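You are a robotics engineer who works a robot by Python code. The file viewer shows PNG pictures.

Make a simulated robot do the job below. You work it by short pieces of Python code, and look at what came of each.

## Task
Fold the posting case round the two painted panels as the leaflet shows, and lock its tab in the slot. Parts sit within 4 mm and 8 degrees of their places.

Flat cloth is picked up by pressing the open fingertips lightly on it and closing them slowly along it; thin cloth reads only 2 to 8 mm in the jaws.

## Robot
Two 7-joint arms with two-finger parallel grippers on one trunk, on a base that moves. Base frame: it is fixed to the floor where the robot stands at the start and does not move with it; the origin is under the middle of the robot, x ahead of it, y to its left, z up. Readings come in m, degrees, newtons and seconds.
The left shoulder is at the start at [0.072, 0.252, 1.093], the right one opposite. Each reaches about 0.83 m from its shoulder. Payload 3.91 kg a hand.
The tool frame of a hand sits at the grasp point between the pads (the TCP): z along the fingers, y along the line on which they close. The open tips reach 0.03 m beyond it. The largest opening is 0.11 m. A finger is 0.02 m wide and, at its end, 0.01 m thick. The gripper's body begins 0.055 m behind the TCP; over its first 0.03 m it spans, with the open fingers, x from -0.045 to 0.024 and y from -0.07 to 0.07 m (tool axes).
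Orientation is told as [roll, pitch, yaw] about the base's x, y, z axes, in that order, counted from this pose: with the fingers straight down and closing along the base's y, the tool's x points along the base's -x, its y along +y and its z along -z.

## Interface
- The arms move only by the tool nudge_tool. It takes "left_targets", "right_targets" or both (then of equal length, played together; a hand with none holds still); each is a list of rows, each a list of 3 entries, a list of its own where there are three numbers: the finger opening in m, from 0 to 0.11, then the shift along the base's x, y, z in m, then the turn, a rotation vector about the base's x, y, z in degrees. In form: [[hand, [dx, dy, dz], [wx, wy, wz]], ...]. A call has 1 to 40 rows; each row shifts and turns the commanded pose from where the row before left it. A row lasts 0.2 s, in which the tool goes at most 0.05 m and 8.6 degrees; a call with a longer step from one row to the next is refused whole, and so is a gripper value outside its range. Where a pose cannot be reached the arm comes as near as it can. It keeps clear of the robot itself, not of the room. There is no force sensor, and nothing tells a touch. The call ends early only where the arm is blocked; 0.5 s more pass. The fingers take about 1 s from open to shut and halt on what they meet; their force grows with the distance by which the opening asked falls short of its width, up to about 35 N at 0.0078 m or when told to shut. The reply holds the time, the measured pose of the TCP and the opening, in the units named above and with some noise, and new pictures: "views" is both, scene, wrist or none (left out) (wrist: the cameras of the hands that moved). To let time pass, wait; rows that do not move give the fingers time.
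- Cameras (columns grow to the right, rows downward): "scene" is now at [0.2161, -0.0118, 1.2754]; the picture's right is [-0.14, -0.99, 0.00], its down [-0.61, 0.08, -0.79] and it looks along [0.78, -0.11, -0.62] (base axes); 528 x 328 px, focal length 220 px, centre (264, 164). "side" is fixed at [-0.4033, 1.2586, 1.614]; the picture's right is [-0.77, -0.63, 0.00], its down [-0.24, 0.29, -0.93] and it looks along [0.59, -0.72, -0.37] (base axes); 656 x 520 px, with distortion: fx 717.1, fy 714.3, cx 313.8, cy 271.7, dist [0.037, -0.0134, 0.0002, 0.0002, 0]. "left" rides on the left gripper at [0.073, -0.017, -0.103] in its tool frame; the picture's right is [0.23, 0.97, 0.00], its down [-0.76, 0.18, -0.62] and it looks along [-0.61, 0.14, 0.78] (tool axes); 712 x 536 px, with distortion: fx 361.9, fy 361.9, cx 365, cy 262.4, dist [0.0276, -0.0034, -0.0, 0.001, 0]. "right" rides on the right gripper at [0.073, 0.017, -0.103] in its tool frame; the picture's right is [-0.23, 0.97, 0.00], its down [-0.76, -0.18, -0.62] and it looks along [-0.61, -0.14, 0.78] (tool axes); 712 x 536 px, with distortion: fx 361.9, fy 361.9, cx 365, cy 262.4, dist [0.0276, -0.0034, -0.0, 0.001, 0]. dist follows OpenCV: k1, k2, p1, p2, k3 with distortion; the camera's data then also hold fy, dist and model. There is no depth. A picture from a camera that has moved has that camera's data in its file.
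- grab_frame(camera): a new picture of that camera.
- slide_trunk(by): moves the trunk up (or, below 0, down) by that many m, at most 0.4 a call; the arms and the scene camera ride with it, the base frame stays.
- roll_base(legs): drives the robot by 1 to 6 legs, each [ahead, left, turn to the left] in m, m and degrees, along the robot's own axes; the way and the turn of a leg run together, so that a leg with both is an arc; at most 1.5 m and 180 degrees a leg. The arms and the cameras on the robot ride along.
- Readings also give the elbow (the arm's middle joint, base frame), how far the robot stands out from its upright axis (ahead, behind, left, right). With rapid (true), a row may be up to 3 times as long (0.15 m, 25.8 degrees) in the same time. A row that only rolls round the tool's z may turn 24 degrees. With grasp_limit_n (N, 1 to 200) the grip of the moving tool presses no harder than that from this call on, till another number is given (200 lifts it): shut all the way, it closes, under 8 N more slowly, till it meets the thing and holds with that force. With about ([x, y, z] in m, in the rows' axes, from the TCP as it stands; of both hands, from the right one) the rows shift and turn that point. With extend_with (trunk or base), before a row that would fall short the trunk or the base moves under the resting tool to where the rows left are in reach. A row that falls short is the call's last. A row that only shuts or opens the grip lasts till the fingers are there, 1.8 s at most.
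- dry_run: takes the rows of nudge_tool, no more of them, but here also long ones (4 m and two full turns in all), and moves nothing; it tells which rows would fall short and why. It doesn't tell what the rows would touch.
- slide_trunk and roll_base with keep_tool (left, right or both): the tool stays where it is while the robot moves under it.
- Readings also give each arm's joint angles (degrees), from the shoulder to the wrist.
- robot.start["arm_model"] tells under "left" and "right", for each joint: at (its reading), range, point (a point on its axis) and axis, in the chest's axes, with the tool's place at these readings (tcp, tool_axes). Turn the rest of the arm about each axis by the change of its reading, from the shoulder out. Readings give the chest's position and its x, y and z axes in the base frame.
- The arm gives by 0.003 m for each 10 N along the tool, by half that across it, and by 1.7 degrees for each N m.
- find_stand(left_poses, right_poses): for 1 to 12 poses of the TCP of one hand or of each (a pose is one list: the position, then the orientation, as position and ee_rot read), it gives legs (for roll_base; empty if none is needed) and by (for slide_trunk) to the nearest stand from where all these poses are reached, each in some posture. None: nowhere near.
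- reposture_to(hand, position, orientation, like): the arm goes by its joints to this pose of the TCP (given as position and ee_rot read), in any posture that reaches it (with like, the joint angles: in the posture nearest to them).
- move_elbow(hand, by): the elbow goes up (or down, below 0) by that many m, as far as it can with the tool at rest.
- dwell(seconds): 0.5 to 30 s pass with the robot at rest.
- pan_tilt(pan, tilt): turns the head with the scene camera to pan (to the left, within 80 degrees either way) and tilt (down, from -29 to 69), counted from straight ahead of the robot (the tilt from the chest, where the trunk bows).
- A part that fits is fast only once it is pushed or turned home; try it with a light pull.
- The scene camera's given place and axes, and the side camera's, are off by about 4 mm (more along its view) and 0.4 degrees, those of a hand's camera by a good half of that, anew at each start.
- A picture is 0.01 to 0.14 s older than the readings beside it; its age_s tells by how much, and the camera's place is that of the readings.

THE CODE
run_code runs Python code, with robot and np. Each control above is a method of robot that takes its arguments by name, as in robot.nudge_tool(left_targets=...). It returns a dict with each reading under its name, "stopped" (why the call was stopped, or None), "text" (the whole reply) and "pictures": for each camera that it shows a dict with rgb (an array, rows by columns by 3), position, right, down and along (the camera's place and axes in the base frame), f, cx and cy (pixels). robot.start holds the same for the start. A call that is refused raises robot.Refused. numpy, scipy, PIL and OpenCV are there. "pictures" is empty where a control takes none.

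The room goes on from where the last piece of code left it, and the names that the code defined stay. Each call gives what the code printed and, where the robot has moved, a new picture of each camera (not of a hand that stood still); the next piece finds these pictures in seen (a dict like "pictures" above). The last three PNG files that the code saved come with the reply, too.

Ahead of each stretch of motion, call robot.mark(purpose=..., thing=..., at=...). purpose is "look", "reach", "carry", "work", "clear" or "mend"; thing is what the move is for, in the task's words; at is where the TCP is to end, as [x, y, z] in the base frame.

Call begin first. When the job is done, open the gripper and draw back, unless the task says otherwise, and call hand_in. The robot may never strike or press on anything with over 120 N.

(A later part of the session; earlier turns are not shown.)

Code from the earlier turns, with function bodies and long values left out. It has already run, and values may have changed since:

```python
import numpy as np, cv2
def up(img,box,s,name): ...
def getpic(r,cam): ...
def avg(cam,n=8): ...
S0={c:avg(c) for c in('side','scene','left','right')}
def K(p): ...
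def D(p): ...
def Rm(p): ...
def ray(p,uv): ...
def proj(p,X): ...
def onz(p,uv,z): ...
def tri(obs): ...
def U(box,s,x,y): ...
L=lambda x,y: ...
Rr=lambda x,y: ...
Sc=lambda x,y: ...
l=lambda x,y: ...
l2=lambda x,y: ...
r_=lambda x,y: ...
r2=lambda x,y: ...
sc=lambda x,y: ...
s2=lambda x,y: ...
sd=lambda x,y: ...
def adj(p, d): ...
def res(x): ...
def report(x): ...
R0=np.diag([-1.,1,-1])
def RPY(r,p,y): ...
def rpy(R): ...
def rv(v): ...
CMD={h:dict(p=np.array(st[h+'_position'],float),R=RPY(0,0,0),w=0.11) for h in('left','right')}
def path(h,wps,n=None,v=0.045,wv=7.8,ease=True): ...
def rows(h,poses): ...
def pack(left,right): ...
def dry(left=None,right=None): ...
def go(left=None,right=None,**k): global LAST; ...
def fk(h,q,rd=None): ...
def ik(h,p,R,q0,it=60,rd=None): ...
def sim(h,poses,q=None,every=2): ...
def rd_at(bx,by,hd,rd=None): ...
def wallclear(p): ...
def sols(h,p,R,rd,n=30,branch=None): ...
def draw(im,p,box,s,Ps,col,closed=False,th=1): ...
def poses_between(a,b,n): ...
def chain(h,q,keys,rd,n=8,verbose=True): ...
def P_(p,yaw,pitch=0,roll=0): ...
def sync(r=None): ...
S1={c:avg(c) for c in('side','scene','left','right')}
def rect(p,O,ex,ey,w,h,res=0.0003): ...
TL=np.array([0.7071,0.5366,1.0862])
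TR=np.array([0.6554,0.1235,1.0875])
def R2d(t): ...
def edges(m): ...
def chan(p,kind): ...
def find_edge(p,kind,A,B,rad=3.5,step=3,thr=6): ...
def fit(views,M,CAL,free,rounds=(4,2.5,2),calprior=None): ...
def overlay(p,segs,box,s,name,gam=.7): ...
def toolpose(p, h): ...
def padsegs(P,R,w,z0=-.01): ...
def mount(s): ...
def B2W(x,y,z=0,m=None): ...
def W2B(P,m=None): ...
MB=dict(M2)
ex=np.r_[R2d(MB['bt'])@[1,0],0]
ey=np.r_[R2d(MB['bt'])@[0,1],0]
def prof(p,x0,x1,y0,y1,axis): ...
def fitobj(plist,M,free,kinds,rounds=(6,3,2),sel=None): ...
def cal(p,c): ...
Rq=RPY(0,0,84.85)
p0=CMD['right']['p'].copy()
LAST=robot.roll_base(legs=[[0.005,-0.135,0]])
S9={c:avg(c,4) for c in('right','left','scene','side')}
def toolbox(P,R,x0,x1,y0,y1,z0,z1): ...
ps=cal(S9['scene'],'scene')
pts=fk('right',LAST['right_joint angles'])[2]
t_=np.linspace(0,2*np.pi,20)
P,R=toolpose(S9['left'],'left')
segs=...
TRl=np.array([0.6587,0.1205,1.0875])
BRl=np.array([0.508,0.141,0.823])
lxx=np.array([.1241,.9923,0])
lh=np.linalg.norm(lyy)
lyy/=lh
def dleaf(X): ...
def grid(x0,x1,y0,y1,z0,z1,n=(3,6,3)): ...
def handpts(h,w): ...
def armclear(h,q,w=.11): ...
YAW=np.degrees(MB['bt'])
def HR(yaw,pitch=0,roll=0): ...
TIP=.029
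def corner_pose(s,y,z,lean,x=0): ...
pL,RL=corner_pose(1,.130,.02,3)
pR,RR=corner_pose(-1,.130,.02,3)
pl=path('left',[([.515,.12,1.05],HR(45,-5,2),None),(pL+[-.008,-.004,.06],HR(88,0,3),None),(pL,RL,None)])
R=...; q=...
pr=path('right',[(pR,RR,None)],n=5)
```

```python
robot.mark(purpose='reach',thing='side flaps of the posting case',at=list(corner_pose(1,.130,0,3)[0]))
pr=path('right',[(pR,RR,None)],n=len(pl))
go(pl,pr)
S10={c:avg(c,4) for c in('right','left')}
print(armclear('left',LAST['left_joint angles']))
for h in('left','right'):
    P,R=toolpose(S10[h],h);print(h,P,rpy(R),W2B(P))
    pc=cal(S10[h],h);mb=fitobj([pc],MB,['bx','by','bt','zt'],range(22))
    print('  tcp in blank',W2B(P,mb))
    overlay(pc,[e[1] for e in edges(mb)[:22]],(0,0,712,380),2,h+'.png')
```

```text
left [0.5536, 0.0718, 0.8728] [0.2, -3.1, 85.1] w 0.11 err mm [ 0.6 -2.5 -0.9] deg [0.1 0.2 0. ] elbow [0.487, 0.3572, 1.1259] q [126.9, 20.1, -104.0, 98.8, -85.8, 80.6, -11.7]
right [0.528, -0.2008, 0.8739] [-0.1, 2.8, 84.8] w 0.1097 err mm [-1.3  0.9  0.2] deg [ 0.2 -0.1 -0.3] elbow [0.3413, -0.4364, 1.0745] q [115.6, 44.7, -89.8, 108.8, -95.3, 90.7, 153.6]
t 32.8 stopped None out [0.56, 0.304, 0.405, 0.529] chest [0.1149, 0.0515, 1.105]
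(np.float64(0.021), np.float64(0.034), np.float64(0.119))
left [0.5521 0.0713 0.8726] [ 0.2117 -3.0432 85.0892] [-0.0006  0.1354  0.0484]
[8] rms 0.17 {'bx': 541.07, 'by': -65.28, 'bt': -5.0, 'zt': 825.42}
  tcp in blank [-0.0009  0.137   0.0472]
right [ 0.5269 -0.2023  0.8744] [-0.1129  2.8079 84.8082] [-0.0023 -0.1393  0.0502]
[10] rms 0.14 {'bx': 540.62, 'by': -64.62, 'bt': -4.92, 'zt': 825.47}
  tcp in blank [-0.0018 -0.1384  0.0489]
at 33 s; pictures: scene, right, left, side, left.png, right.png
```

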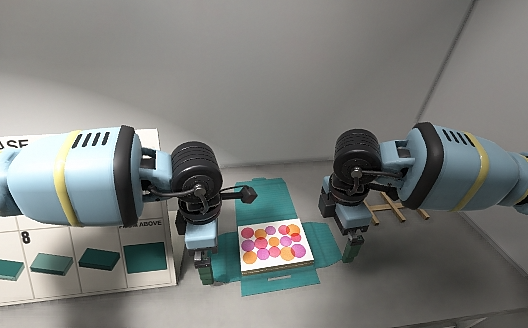

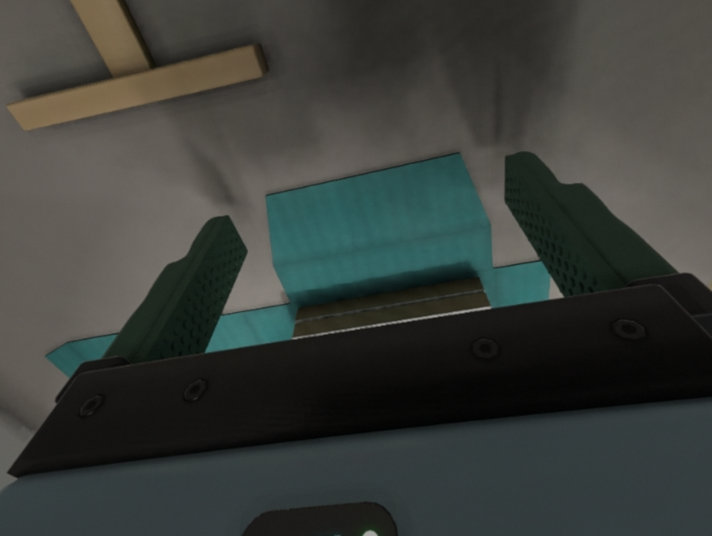

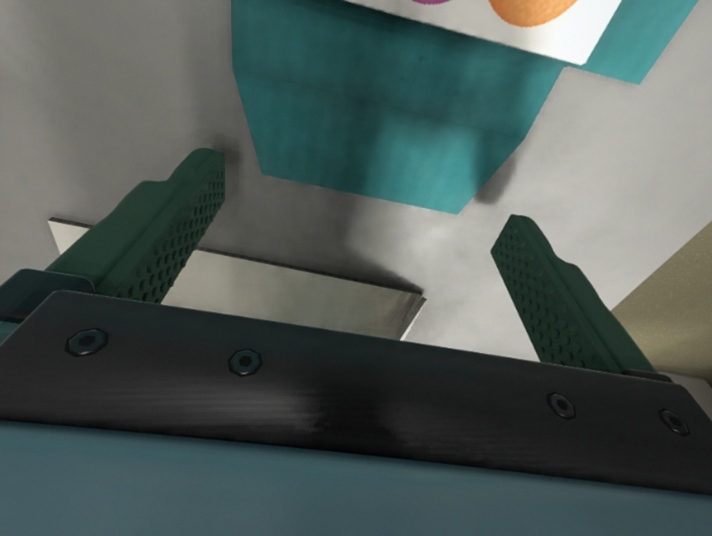

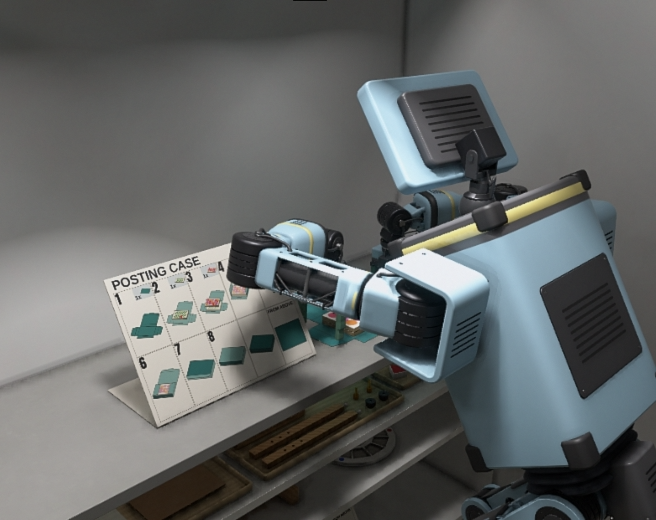

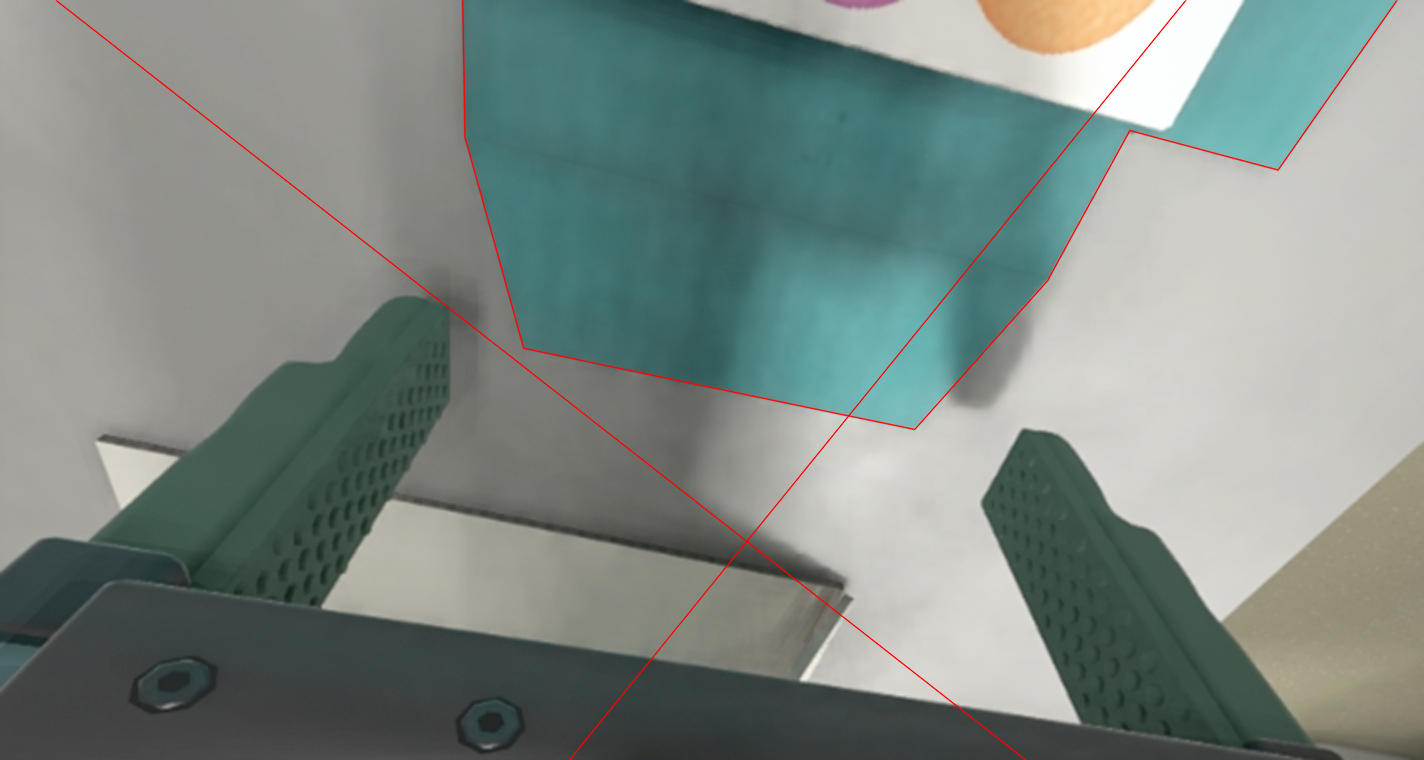

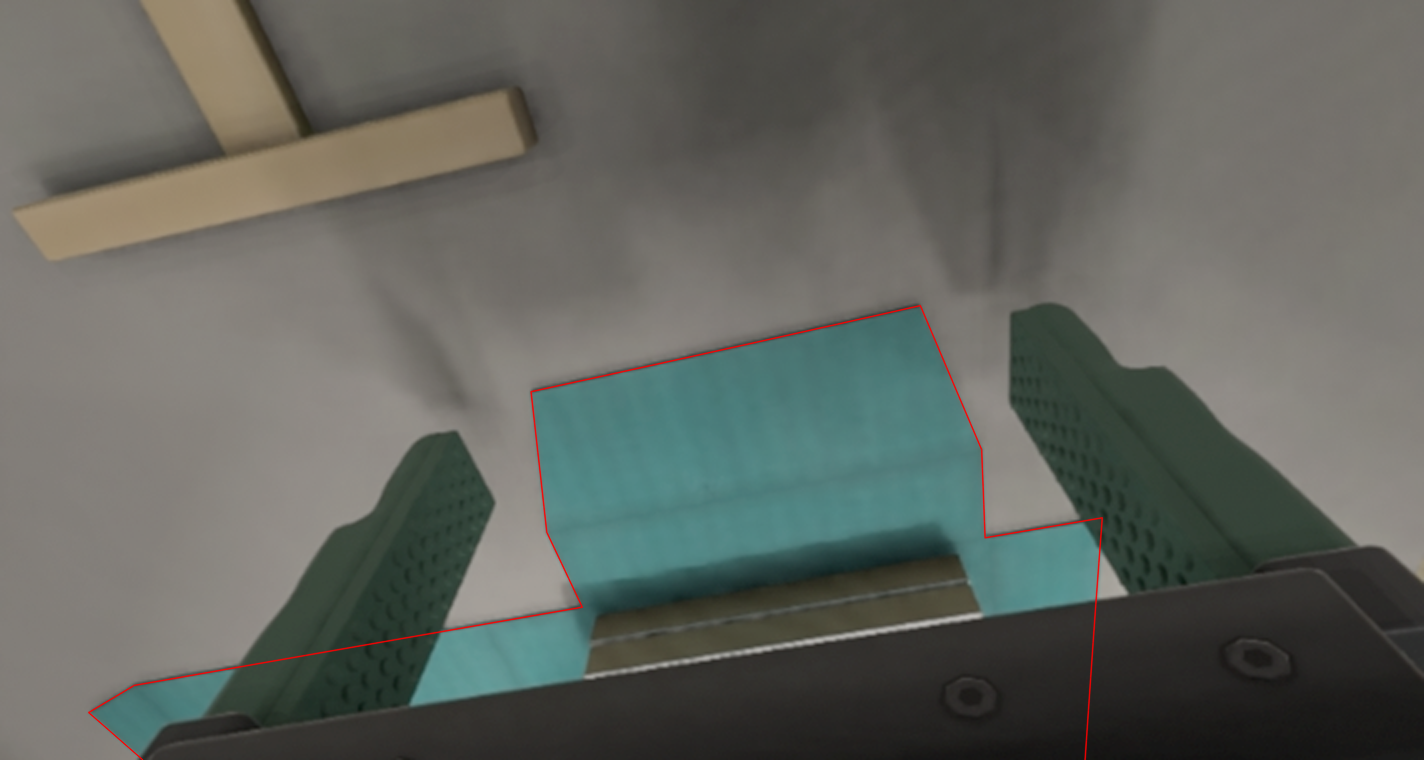

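```python
def locate(h,n=4,m=None,kinds=range(22),show=None):
    a=avg(h,n);P,R=toolpose(a,h);pc=cal(a,h);mb=fitobj([pc],m or MB,['bx','by','bt','zt'],kinds)
    print('  ',h,'tcp in blank',(W2B(P,mb)*1000).round(1),'rpy',rpy(R).round(2),'world',P);return a,mb,W2B(P,mb)
dL=ex*.0009+ey*.0015;dR=ex*.0018
l0=CMD['left']['p']+dL;r0=CMD['right']['p']+dR
RL=rv(-.15*np.array([1,0,0]))@CMD['left']['R'];RR=rv([.1,.1,.25])@CMD['right']['R']
hl=.0472-.0262;hr=.0489-.0262
fr_=[.35,.68,.88,1]
go([(l0-[0,0,hl*f],RL,.11) for f in fr_],[(r0-[0,0,hr*f],RR,.11) for f in fr_],grasp_limit_n=6)
aL,_,_=locate('left');aR,_,_=locate('right')
up((255*(aR['rgb']/255.)**.6).astype(np.uint8),(170,120,580,330),3.8,'a.png');up(aL['rgb'],(150,110,560,320),3.8,'b.png')
```

```text
left [0.5539, 0.0745, 0.8534] [0.1, -3.1, 85.1] w 0.11 err mm [-0.1 -1.2  0.7] deg [ 0.3  0.1 -0. ] elbow [0.4865, 0.3585, 1.1137] q [125.0, 20.3, -105.1, 98.5, -87.8, 79.1, -11.9]
right [0.5299, -0.2021, 0.8521] [-0.1, 2.9, 85.3] w 0.1097 err mm [-1.2 -0.3  1.1] deg [-0.  -0.2 -0.1] elbow [0.3388, -0.4333, 1.0618] q [113.3, 44.4, -90.7, 107.8, -97.7, 88.7, 152.7]
t 34.0 stopped None out [0.562, 0.304, 0.407, 0.528] chest [0.1149, 0.0516, 1.105]
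[7] rms 0.18 {'bx': 542.13, 'by': -64.79, 'bt': -4.9, 'zt': 826.18}
   left tcp in blank [  0.2 140.1  27. ] rpy [ 0.22 -3.05 85.06] world [0.5543 0.0748 0.8532]
[9] rms 0.18 {'bx': 540.6, 'by': -64.79, 'bt': -4.76, 'zt': 824.5}
   right tcp in blank [  -0.3 -138.3   25.8] rpy [-0.21  2.9  85.44] world [ 0.5289 -0.2026  0.8503]
at 34 s; pictures: scene, right, left, side, a.png, b.png
```

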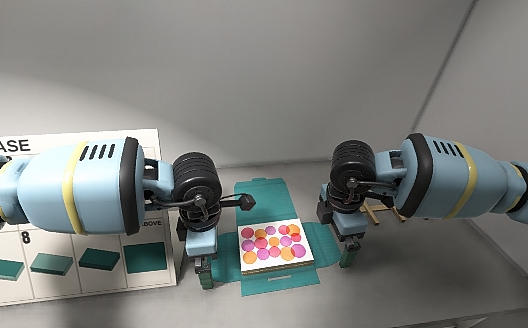

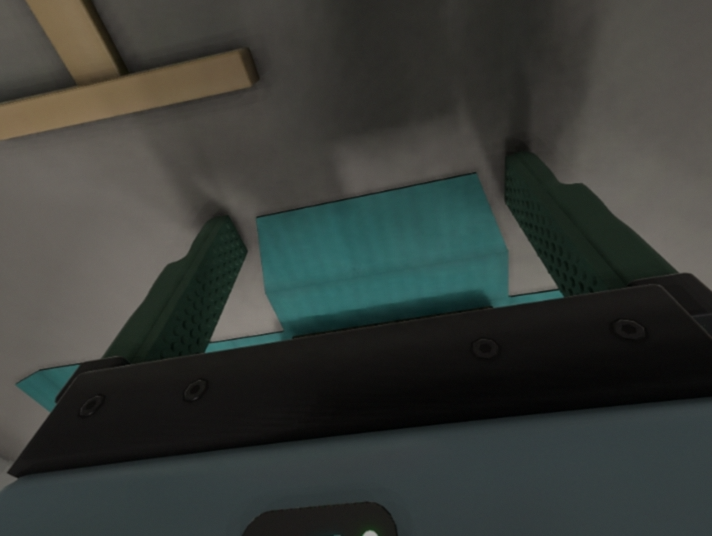

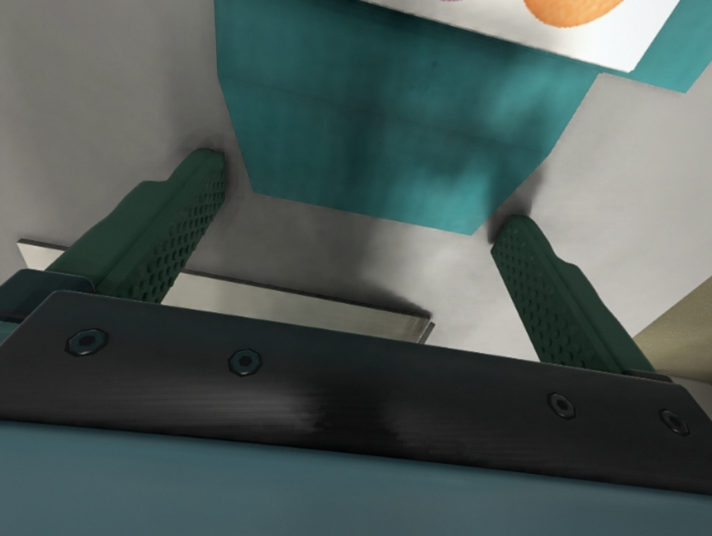

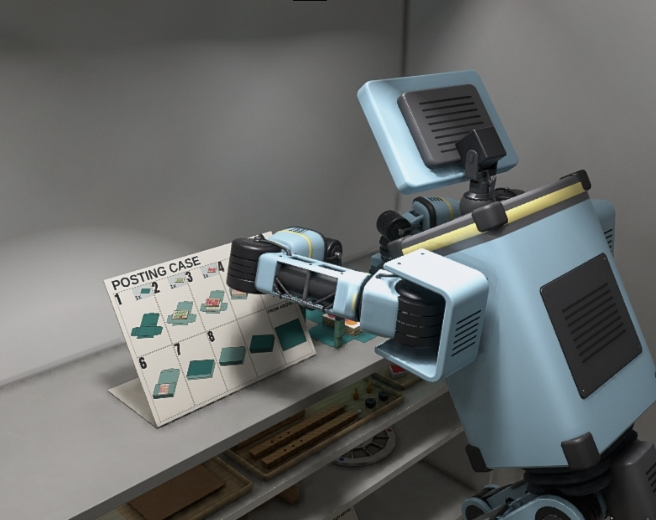

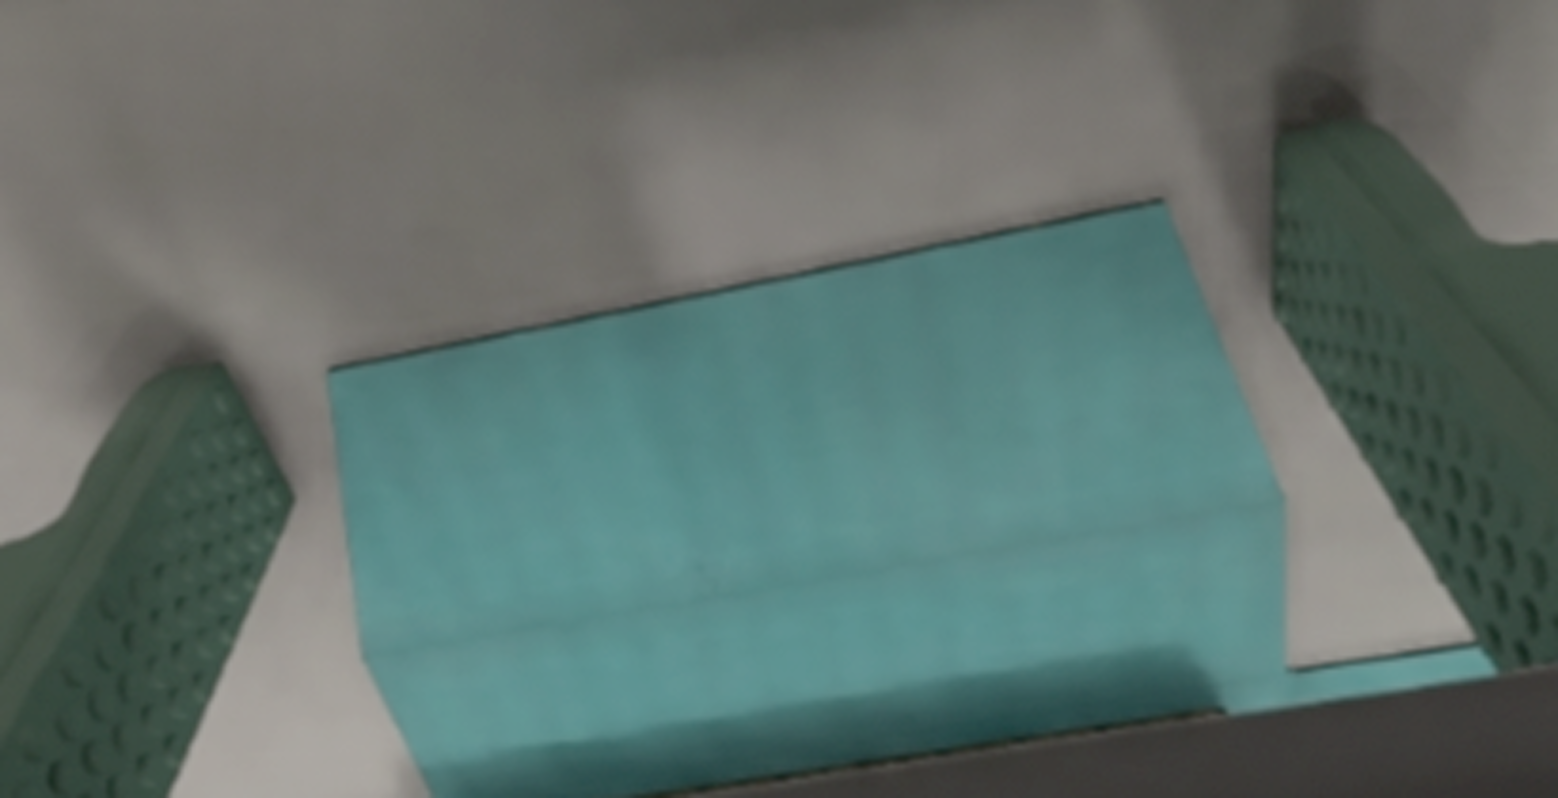

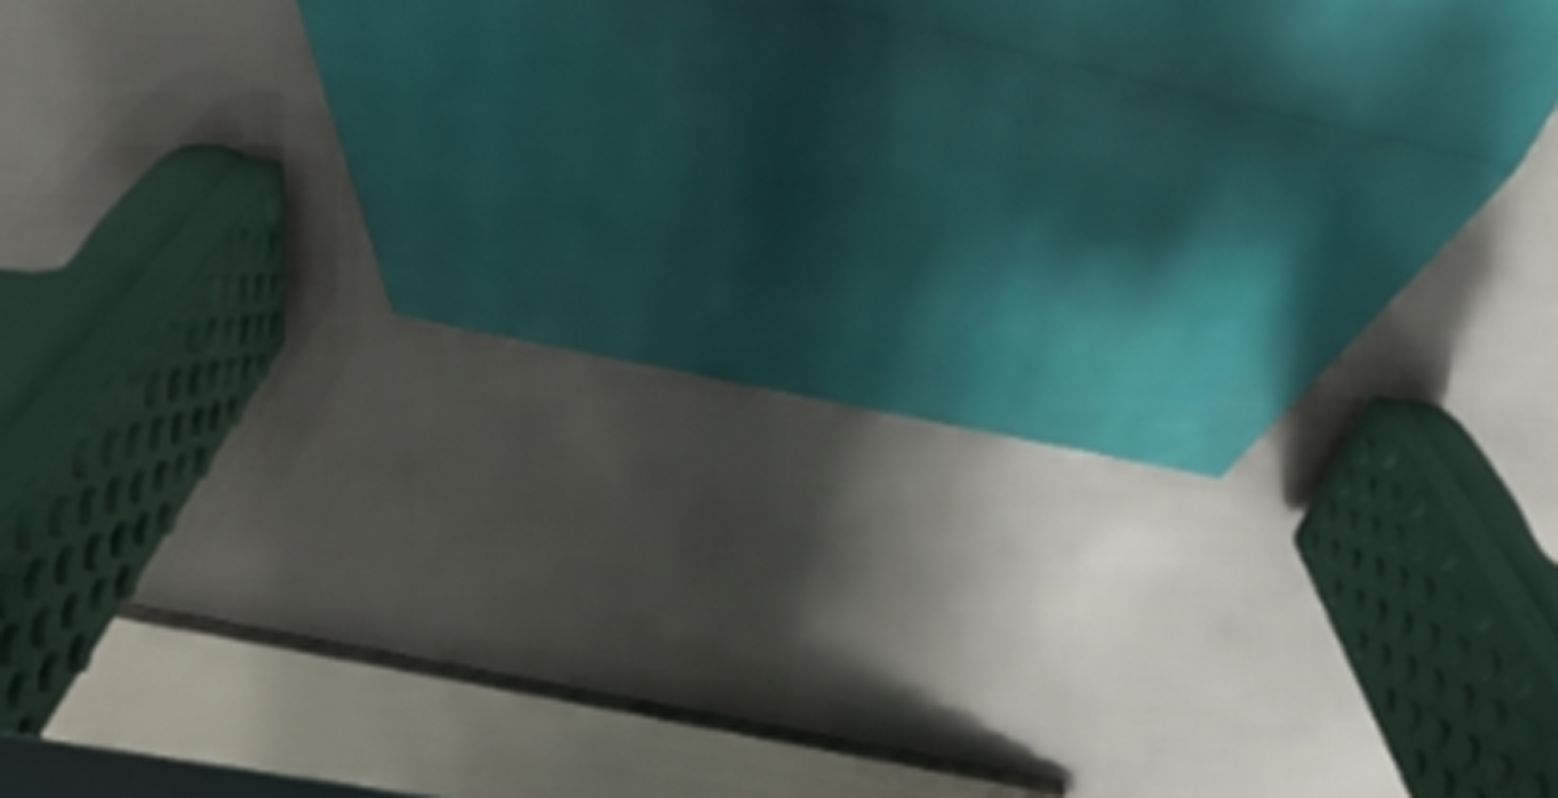

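```python
l0=CMD['left']['p']-ey*.001;r0=CMD['right']['p']
go([(l0-[0,0,.0035],RL,.11)],[(r0-[0,0,.0025],RR,.11)])
aL,_,_=locate('left');aR,_,_=locate('right')
up((255*(aR['rgb']/255.)**.6).astype(np.uint8),(170,120,580,330),3.8,'a.png');up((255*(aL['rgb']/255.)**.7).astype(np.uint8),(150,110,560,320),3.8,'b.png')
```

```text
left [0.5529, 0.0746, 0.8502] [0.1, -3.0, 85.1] w 0.1099 err mm [-1.  -0.1  1. ] deg [ 0.2  0.1 -0. ] elbow [0.4844, 0.3575, 1.114] q [124.7, 20.1, -105.2, 98.3, -88.1, 78.9, -11.8]
right [0.5299, -0.202, 0.8507] [-0.1, 2.8, 85.3] w 0.1096 err mm [-1.2 -0.2  2.2] deg [ 0.1 -0.2 -0.1] elbow [0.3388, -0.4333, 1.0618] q [113.2, 44.4, -90.8, 107.7, -97.7, 88.6, 152.6]
t 34.4 stopped None out [0.562, 0.304, 0.406, 0.528] chest [0.1147, 0.0517, 1.1051]
[7] rms 0.16 {'bx': 541.48, 'by': -65.87, 'bt': -4.86, 'zt': 824.12}
   left tcp in blank [ -0.1 139.2  24.7] rpy [ 0.07 -2.98 85.13] world [0.5532 0.0729 0.8489]
[9] rms 0.15 {'bx': 542.01, 'by': -63.54, 'bt': -4.89, 'zt': 824.81}
   right tcp in blank [  -0.3 -138.4   25.1] rpy [-0.12  2.8  85.33] world [ 0.5299 -0.2014  0.8499]
at 34 s; pictures: scene, side, a.png, b.png
```

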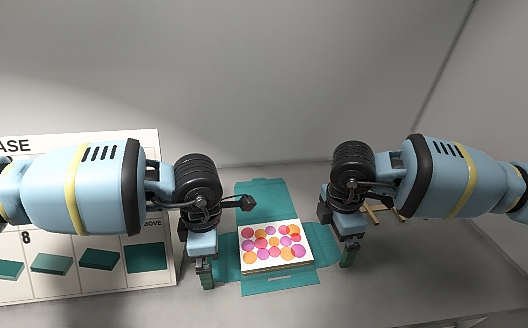

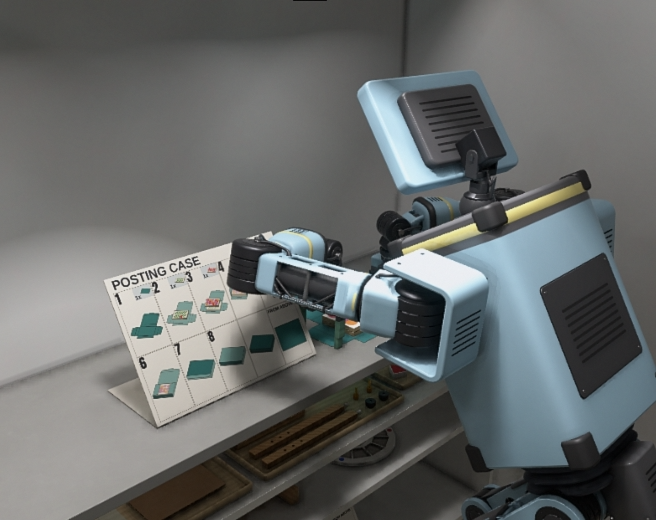

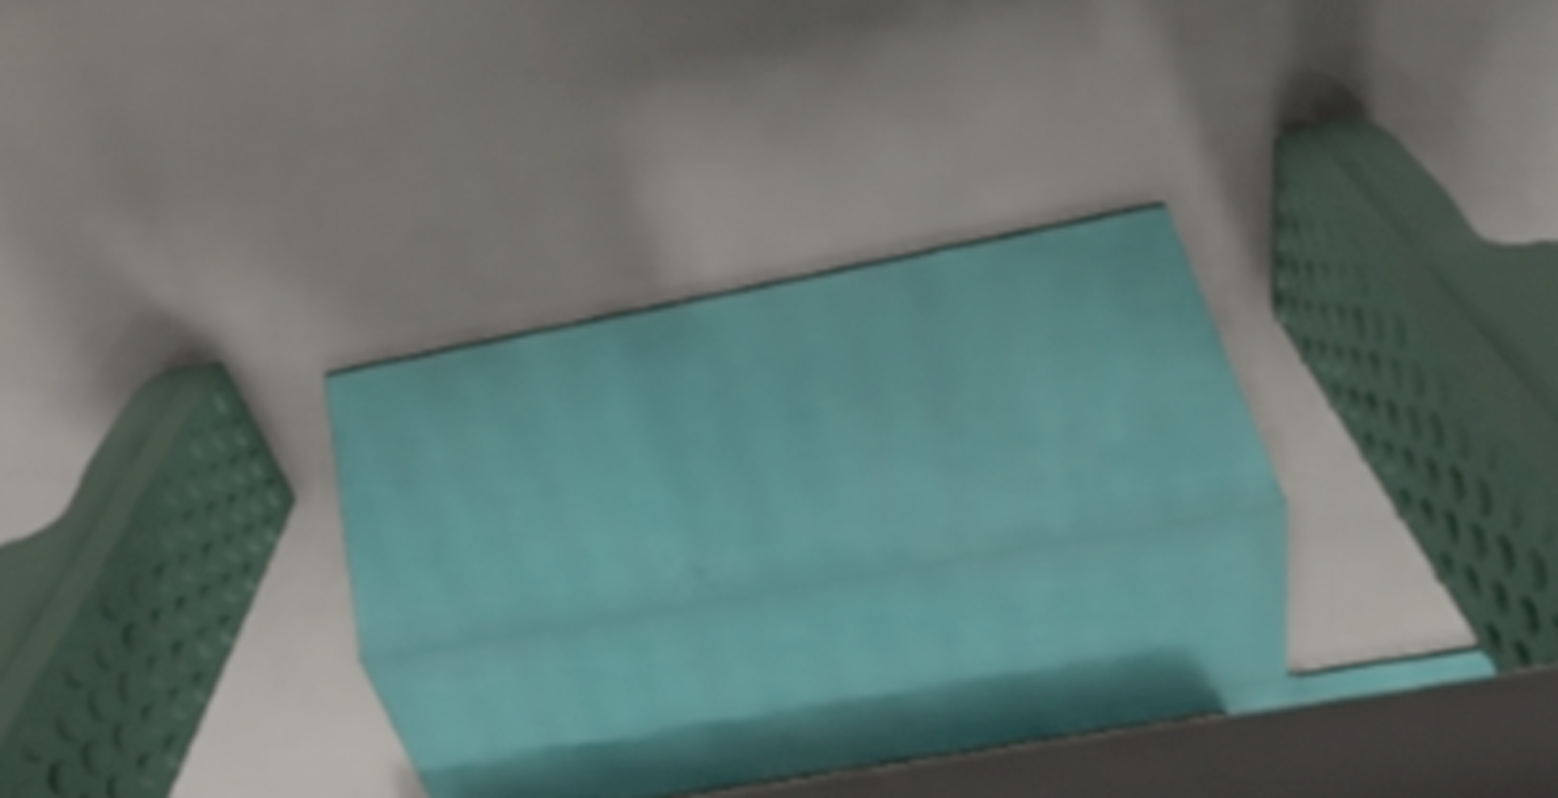

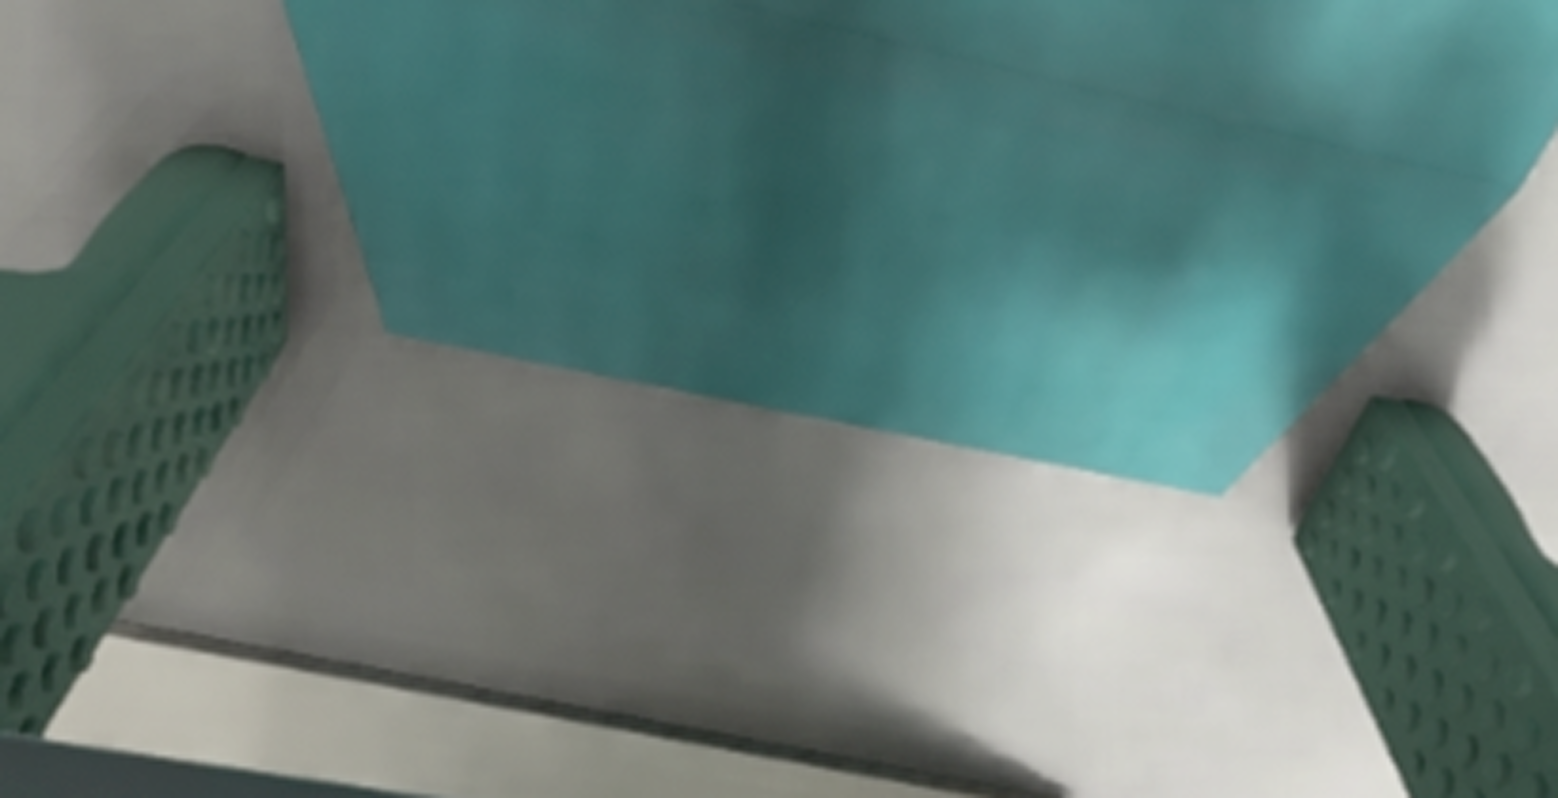

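```python
TIP=.0257
robot.mark(purpose='work',thing='side walls of the posting case',at=list(corner_pose(1,.0776,.052,0)[0]))
l0=CMD['left']['p'].copy();r0=CMD['right']['p']+[0,0,.0004]
go([(l0,RL,.085)],[(r0,RR,.085)],grasp_limit_n=6)
aL,_,tL=locate('left');aR,_,tR=locate('right')
up((255*(aR['rgb']/255.)**.6).astype(np.uint8),(170,120,580,330),3.8,'a.png');up((255*(aL['rgb']/255.)**.7).astype(np.uint8),(150,110,560,320),3.8,'b.png')
```

```text
left [0.553, 0.0745, 0.8502] [0.0, -3.0, 85.1] w 0.0984 err mm [-0.9 -0.2  1. ] deg [ 0.1 -0.  -0. ] elbow [0.4873, 0.3564, 1.114] q [124.7, 20.3, -105.2, 98.5, -88.2, 78.9, -11.8]
right [0.5282, -0.2031, 0.8515] [0.0, 2.9, 85.2] w 0.0991 err mm [-2.9 -1.3  2.6] deg [-0.  -0.1 -0.2] elbow [0.339, -0.4368, 1.0632] q [113.1, 44.6, -90.7, 107.7, -97.7, 88.7, 152.5]
t 35.6 stopped None out [0.556, 0.304, 0.407, 0.529] chest [0.1144, 0.0517, 1.105]
[7] rms 0.16 {'bx': 540.88, 'by': -65.83, 'bt': -5.03, 'zt': 825.38}
   left tcp in blank [ -0.  141.3  24.8] rpy [-0.06 -3.01 85.01] world [0.5532 0.0749 0.8502]
[9] rms 0.20 {'bx': 542.68, 'by': -65.9, 'bt': -5.03, 'zt': 825.17}
   right tcp in blank [   0.2 -138.9   25.2] rpy [ 0.07  2.79 85.21] world [ 0.5307 -0.2043  0.8503]
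at 36 s; pictures: scene, right, left, side, a.png, b.png
```

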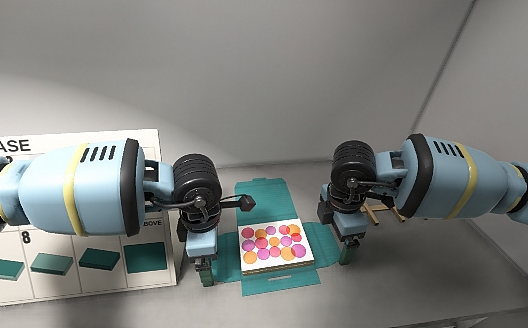

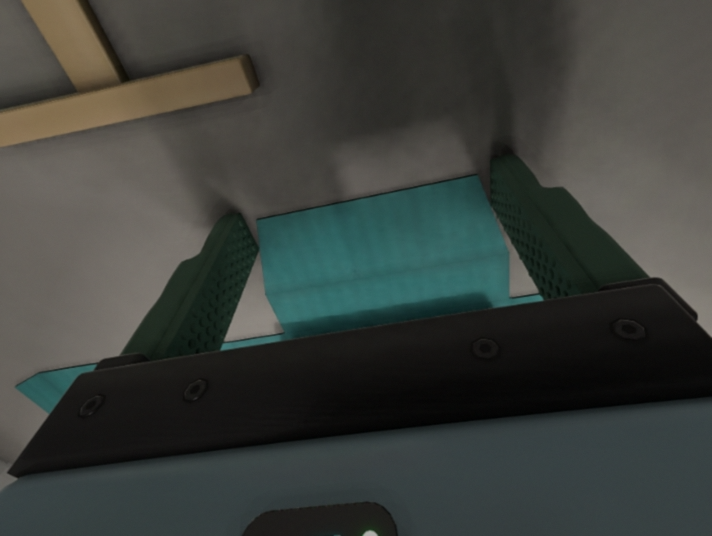

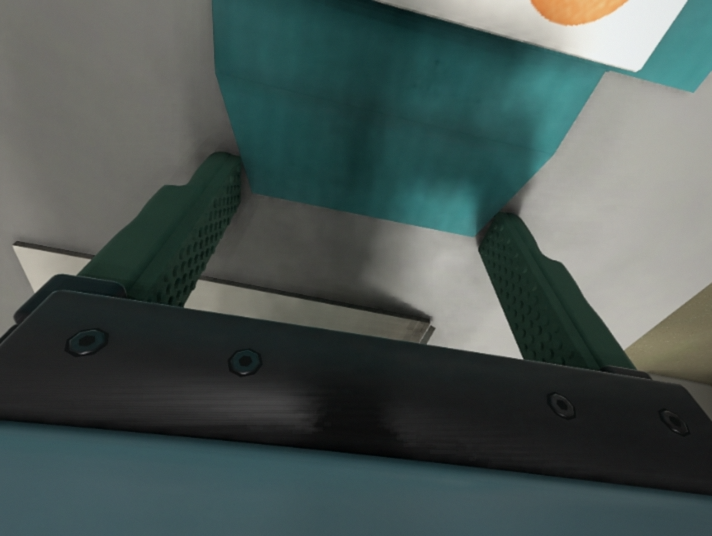

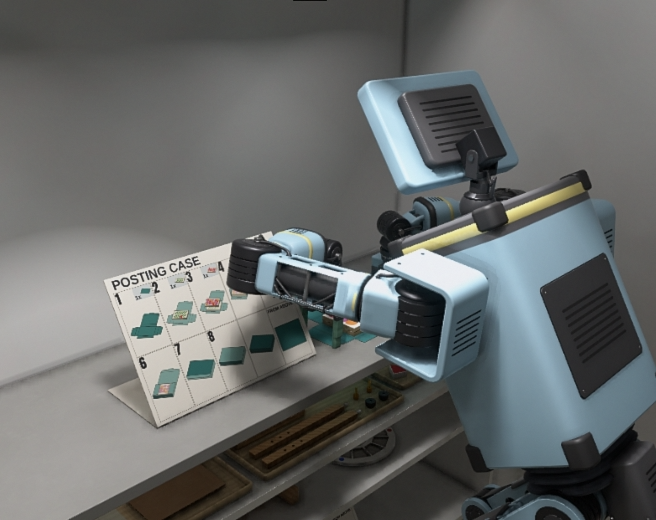

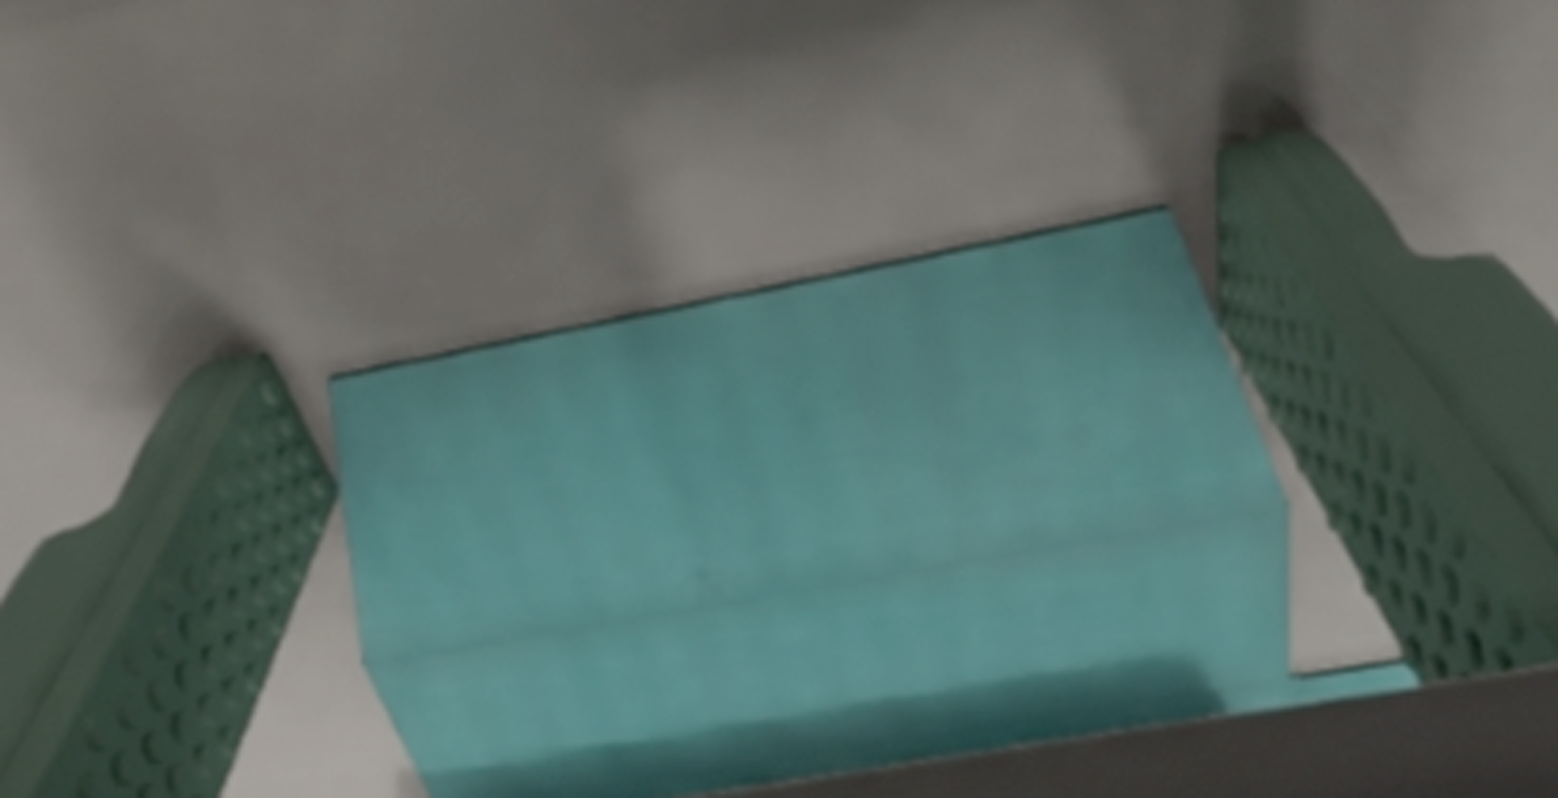

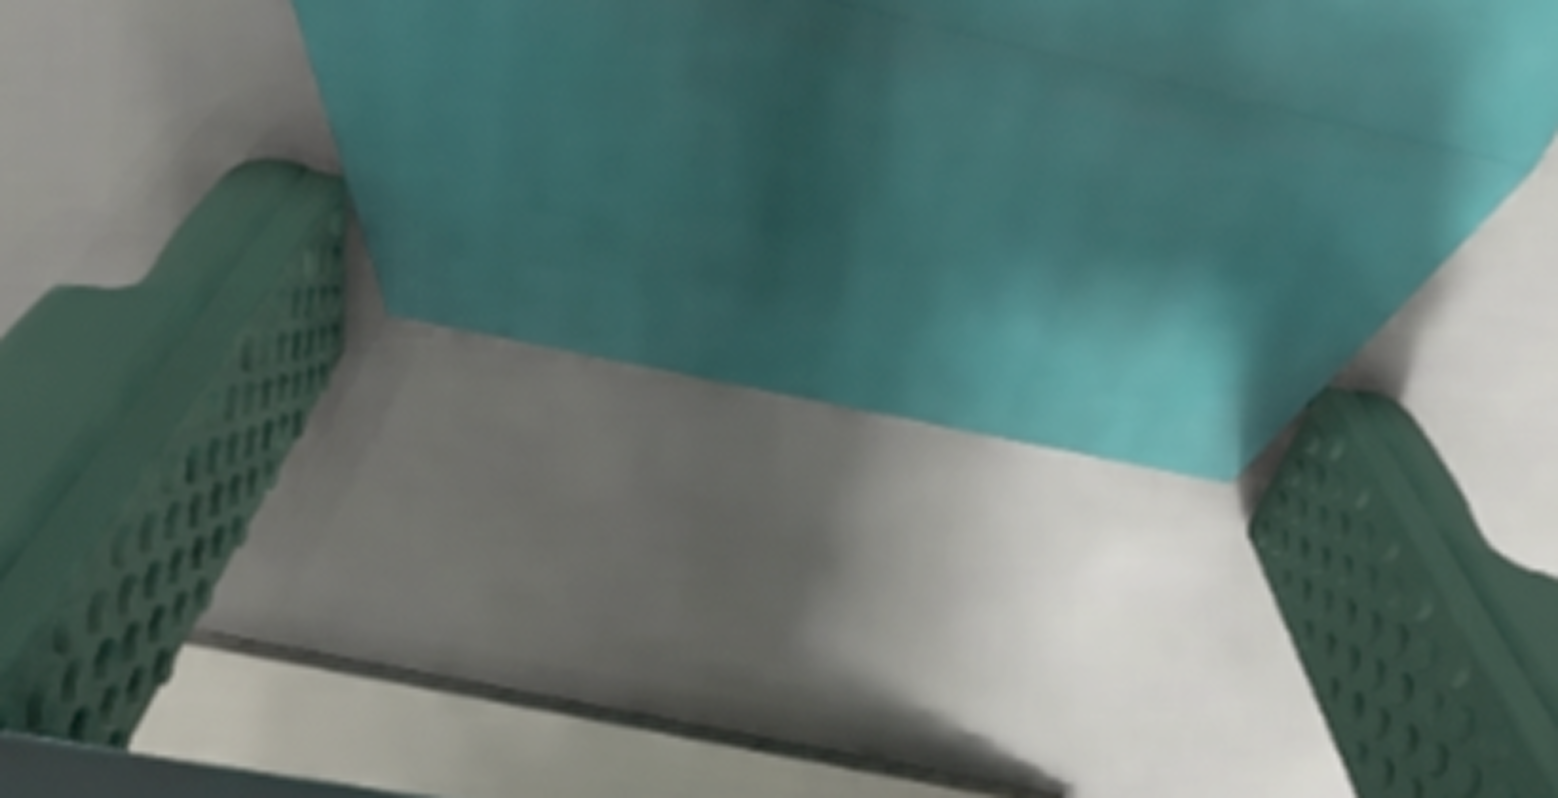

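```python
def piv(a,b,s): a=np.radians(a);b=np.radians(b);return np.array([.028*np.cos(a)+s*np.cos(a+b),.028*np.sin(a)+s*np.sin(a+b)])
SL,SR=.0273,.0256
L0=CMD['left']['p']+[0,0,.0012];Rr0=CMD['right']['p']+[0,0,.0014]
def flap_pose(side,a,b,dlean=0,w=.085):
    s,p0,R_,sg=(SL,L0,RL,1) if side=='left' else (SR,Rr0,RR,-1)
    d=piv(a,b,s)-piv(0,0,s);c=np.array([.01*sg,0,TIP]);Rn=rv(ex*dlean*sg)@R_
    return (p0+R_@c+ey*sg*d[0]+[0,0,d[1]]-Rn@c,Rn,w)
ab=[(4,0),(11,1),(20,3),(28,4),(33,5)]
go([flap_pose('left',a,b) for a,b in ab],[flap_pose('right',a,b) for a,b in ab])
```

```text
left [0.5523, 0.0629, 0.8822] [0.0, -3.0, 85.1] w 0.0866 err mm [-0.7 -1.5 -0.2] deg [ 0.1 -0.  -0. ] elbow [0.4845, 0.3474, 1.1338] q [128.7, 18.7, -103.8, 97.7, -84.1, 80.9, -11.7]
right [0.5301, -0.1916, 0.8828] [0.0, 2.8, 85.3] w 0.0857 err mm [-1.9  0.3  1.5] deg [ 0.1 -0.1 -0.1] elbow [0.3478, -0.4338, 1.0752] q [116.3, 43.3, -88.3, 108.3, -94.4, 92.3, 153.9]
t 37.2 stopped None out [0.55, 0.305, 0.396, 0.523] chest [0.1163, 0.051, 1.1025]
at 37 s; pictures: scene, right, left, side
```

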